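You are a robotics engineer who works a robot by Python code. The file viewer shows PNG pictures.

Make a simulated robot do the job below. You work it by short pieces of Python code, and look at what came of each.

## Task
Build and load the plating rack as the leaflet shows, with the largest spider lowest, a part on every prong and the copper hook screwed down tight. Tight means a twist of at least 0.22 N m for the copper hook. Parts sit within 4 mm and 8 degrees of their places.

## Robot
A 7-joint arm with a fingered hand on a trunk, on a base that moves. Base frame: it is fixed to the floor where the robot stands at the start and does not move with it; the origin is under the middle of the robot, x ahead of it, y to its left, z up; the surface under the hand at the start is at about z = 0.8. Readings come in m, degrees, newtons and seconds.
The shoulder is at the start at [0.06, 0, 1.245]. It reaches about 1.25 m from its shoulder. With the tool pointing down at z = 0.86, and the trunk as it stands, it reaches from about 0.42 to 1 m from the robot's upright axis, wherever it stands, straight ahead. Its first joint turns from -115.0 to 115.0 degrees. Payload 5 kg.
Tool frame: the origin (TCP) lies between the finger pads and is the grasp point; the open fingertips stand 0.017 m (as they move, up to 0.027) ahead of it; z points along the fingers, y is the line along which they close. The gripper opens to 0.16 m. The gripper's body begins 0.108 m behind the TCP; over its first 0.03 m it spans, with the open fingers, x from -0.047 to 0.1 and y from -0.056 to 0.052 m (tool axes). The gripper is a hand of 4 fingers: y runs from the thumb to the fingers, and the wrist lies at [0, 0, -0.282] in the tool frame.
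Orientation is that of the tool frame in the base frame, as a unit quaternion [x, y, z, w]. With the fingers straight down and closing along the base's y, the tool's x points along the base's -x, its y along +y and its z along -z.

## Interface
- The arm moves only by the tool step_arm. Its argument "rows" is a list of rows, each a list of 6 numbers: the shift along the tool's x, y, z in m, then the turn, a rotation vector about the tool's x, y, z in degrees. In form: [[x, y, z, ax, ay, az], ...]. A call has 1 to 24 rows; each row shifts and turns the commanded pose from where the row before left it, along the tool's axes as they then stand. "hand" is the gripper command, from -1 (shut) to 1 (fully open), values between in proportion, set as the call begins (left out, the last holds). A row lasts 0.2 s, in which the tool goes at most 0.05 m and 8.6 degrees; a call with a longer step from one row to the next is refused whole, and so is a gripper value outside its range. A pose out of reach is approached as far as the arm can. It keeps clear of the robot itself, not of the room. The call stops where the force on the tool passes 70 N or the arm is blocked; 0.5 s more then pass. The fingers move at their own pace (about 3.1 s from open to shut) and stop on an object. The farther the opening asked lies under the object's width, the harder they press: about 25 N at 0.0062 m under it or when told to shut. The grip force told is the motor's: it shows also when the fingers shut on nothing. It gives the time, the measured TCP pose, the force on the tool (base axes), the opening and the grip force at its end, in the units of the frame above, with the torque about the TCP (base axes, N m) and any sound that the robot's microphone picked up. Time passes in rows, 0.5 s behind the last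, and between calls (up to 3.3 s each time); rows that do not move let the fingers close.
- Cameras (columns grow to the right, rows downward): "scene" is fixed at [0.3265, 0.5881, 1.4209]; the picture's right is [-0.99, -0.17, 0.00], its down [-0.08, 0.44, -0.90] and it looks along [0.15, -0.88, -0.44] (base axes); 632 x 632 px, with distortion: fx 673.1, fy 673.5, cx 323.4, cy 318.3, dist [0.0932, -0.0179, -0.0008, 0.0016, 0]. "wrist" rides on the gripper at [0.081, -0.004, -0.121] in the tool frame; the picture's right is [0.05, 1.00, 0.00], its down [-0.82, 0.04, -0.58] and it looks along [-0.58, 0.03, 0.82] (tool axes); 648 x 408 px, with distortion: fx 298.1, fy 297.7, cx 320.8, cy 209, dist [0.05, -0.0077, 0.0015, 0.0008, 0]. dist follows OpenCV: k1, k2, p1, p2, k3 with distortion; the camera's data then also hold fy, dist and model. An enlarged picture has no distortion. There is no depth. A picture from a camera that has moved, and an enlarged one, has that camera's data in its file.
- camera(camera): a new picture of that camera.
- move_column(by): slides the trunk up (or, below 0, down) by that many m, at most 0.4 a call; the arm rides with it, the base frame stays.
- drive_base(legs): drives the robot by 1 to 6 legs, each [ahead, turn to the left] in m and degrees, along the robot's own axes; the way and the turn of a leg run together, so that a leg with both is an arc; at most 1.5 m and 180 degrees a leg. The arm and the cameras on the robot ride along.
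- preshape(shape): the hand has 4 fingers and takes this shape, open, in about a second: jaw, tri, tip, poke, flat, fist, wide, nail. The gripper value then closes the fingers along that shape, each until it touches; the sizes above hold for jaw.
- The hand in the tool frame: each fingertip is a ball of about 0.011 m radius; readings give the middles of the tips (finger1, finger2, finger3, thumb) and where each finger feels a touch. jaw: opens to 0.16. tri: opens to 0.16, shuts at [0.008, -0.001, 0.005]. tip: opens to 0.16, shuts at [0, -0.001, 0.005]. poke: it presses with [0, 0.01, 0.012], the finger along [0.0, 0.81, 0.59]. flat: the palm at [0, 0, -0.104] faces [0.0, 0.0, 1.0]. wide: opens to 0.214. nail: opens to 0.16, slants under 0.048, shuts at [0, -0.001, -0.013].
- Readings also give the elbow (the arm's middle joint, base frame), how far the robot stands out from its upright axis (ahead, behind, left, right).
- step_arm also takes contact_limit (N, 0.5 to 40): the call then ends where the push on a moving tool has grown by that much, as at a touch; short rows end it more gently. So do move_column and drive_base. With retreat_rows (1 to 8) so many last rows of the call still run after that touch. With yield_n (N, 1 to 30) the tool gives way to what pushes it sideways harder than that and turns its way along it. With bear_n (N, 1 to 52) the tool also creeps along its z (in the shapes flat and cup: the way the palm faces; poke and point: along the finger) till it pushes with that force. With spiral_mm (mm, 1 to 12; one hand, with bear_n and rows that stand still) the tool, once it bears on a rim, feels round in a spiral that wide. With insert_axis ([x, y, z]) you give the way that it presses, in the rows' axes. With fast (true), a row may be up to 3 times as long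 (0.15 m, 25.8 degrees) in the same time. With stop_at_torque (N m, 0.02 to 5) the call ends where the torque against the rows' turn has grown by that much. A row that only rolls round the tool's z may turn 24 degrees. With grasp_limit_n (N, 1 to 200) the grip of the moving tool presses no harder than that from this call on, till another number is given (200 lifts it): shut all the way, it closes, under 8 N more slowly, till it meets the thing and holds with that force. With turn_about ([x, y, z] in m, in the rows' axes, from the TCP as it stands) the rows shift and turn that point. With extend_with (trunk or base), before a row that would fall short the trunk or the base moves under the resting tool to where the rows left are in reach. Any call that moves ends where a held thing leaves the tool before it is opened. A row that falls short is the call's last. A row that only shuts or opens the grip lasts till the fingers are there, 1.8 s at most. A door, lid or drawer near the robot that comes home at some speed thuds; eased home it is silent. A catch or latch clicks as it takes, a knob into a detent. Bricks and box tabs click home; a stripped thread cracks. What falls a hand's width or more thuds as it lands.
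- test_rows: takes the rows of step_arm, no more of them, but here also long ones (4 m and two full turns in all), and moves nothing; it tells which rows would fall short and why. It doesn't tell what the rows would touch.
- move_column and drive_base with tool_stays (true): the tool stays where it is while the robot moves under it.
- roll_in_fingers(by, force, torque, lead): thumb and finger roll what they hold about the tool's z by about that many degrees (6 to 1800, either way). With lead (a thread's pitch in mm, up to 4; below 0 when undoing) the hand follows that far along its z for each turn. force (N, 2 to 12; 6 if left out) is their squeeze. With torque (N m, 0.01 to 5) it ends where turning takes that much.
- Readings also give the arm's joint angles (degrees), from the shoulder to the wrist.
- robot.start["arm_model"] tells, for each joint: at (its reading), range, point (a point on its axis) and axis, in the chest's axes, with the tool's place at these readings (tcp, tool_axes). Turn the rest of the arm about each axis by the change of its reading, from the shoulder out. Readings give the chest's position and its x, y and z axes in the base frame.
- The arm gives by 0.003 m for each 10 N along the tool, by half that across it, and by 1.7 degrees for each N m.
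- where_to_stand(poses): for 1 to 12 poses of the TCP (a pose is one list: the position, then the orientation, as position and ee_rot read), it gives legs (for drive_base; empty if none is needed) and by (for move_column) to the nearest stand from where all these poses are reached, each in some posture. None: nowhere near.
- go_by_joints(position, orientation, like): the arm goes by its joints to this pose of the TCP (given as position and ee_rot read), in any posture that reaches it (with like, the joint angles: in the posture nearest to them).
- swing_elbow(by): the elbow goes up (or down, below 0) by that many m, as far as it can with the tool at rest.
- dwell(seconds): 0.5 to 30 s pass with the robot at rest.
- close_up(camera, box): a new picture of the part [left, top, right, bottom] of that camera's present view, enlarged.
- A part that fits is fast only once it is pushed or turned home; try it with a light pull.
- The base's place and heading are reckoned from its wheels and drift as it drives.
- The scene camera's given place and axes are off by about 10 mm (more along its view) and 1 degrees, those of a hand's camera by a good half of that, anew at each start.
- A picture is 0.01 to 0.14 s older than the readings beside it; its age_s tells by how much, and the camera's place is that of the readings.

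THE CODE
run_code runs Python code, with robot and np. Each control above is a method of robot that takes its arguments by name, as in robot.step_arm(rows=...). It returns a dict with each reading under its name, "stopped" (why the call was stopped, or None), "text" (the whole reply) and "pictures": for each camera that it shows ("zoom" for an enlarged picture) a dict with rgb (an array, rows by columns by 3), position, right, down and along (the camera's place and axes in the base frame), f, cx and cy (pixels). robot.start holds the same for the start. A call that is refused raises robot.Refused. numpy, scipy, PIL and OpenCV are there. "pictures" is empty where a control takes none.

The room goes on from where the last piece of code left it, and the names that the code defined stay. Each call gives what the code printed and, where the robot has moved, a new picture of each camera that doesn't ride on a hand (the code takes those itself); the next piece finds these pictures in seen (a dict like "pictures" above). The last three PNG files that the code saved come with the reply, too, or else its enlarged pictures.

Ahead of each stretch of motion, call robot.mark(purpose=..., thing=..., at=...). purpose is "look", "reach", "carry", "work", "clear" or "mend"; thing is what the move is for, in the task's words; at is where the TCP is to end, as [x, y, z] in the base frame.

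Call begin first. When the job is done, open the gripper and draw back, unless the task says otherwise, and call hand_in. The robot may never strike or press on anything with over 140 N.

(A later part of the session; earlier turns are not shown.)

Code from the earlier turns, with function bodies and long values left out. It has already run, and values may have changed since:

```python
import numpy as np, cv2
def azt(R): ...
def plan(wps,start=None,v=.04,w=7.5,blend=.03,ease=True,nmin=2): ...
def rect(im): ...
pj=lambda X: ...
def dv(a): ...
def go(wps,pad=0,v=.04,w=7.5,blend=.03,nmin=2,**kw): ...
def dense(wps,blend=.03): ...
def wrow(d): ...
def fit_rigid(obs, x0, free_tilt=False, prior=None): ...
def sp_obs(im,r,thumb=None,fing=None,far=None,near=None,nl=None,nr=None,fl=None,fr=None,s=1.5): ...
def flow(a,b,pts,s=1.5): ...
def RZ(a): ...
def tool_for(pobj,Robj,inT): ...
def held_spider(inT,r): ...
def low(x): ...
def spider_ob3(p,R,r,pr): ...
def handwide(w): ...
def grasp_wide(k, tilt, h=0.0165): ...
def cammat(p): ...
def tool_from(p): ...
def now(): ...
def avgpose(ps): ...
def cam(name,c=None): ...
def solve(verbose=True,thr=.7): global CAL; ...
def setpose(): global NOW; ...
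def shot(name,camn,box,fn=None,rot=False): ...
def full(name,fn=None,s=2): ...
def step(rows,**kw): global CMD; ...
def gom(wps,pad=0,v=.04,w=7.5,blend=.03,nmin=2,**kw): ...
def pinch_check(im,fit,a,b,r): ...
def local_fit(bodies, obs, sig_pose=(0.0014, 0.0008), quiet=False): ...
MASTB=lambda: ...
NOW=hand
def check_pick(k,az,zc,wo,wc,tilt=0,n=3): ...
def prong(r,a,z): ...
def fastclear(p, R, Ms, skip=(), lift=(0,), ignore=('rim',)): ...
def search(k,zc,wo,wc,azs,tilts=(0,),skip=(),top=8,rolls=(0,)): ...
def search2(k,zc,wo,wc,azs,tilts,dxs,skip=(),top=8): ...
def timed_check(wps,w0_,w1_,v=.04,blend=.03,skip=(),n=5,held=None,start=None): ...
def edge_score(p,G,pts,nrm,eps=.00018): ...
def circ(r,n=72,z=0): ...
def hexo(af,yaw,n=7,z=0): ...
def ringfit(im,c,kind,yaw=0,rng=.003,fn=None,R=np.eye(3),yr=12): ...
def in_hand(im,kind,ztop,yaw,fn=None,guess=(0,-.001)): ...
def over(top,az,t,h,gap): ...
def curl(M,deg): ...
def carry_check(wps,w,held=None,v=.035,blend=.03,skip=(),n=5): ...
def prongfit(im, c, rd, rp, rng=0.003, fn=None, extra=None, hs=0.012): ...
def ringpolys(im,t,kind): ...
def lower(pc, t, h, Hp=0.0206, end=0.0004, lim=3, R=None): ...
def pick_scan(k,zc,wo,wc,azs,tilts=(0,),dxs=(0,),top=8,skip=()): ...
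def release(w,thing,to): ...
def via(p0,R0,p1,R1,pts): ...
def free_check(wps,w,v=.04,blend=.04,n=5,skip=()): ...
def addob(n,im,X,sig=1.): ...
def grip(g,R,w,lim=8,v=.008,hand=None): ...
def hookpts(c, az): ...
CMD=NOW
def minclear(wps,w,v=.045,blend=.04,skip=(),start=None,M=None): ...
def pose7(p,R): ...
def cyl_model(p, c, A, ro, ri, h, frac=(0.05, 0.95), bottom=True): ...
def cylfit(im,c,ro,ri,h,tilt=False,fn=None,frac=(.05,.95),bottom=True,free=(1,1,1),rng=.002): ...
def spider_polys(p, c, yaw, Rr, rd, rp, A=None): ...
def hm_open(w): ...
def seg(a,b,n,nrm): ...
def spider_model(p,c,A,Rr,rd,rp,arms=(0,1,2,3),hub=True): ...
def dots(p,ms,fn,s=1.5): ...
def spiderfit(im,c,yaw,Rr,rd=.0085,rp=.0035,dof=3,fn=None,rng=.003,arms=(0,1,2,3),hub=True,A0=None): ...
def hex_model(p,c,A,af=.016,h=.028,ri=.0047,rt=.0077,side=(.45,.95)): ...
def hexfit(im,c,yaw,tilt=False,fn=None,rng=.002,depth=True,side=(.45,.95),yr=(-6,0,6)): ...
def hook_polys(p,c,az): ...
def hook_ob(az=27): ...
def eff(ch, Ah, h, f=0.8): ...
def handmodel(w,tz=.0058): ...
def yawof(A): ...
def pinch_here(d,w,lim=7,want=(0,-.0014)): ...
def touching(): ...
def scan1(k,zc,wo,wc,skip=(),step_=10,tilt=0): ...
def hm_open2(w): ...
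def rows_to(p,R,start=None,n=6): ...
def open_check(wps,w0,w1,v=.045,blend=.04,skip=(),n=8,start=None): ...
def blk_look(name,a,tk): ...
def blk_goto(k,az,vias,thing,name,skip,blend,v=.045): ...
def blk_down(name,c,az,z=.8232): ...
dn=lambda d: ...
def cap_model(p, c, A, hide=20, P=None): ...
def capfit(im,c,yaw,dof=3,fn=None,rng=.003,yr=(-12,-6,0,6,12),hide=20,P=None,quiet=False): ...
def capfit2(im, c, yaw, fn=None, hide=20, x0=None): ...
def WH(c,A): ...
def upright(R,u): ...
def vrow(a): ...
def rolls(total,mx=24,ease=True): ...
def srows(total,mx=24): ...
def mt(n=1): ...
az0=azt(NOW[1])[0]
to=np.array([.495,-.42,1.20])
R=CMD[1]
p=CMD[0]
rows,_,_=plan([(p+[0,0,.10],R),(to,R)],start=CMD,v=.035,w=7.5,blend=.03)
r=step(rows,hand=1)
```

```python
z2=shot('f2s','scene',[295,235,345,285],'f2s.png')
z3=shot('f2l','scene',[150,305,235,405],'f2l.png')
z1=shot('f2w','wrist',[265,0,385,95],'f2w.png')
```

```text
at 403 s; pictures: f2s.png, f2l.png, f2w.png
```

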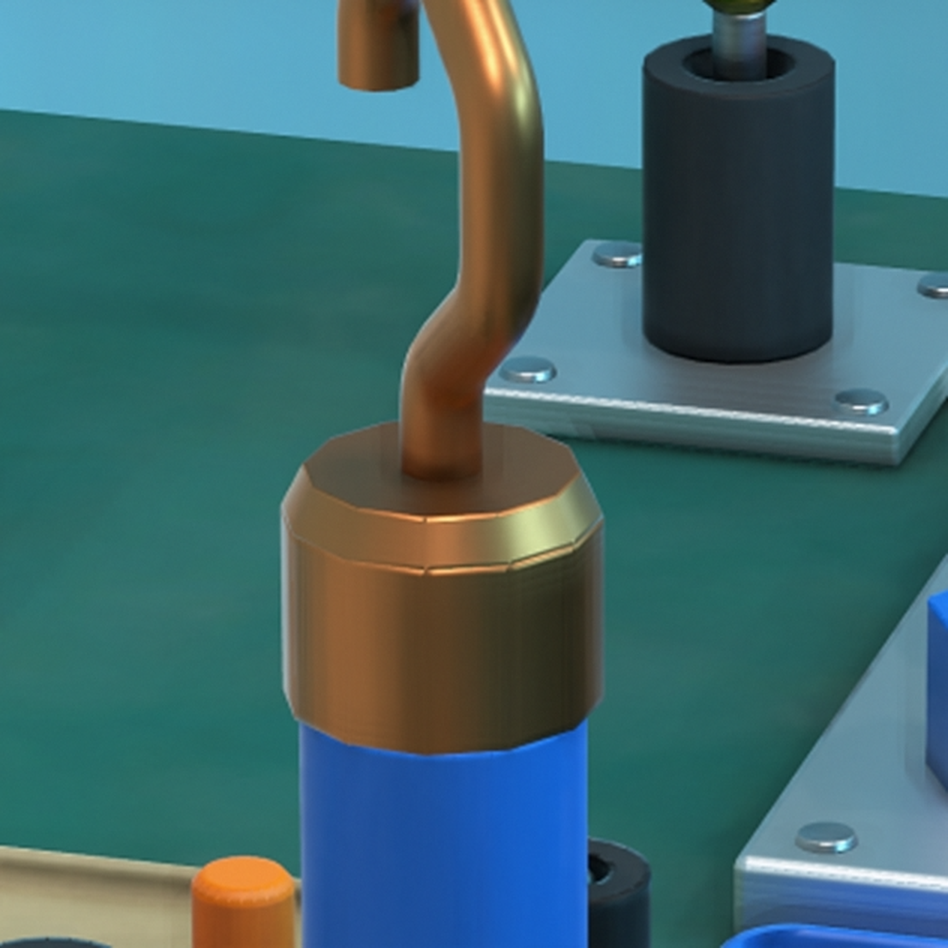

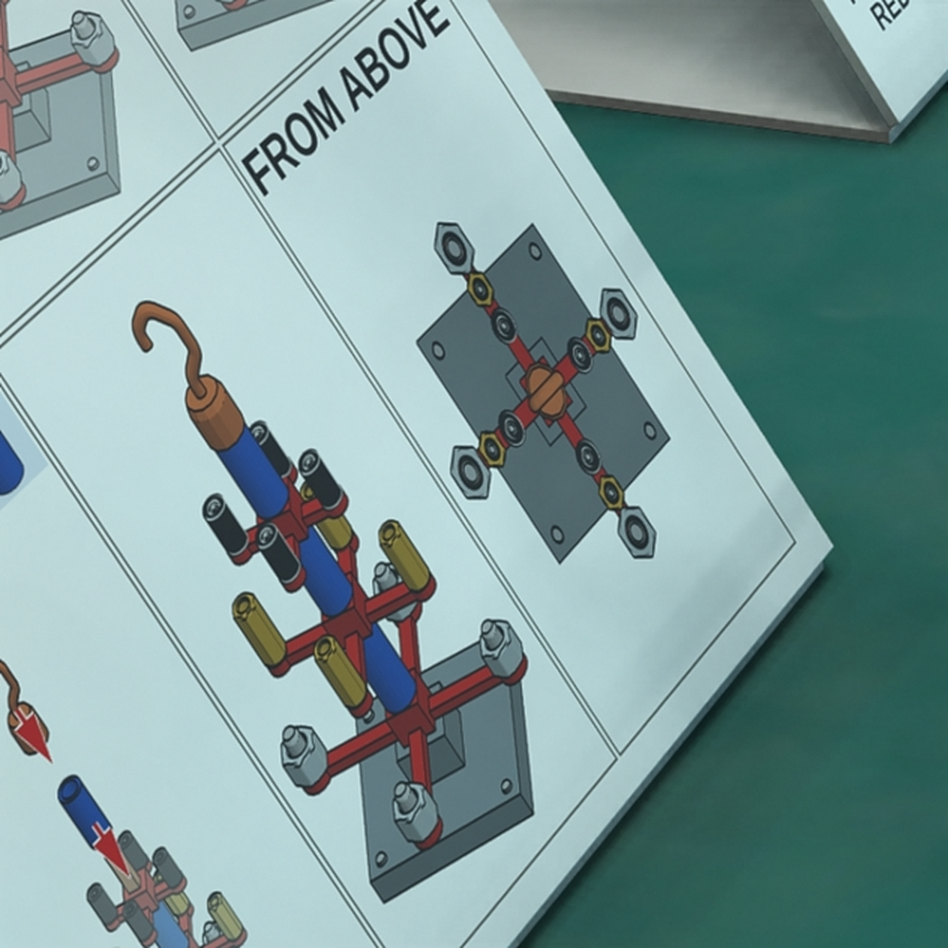

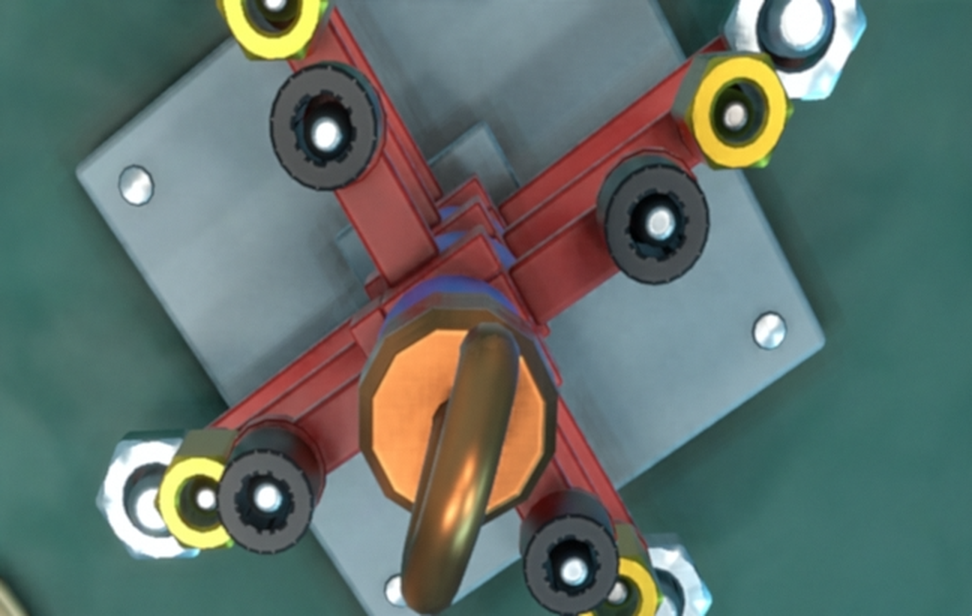

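Request:
hand_in()

```text
Handed in.
```

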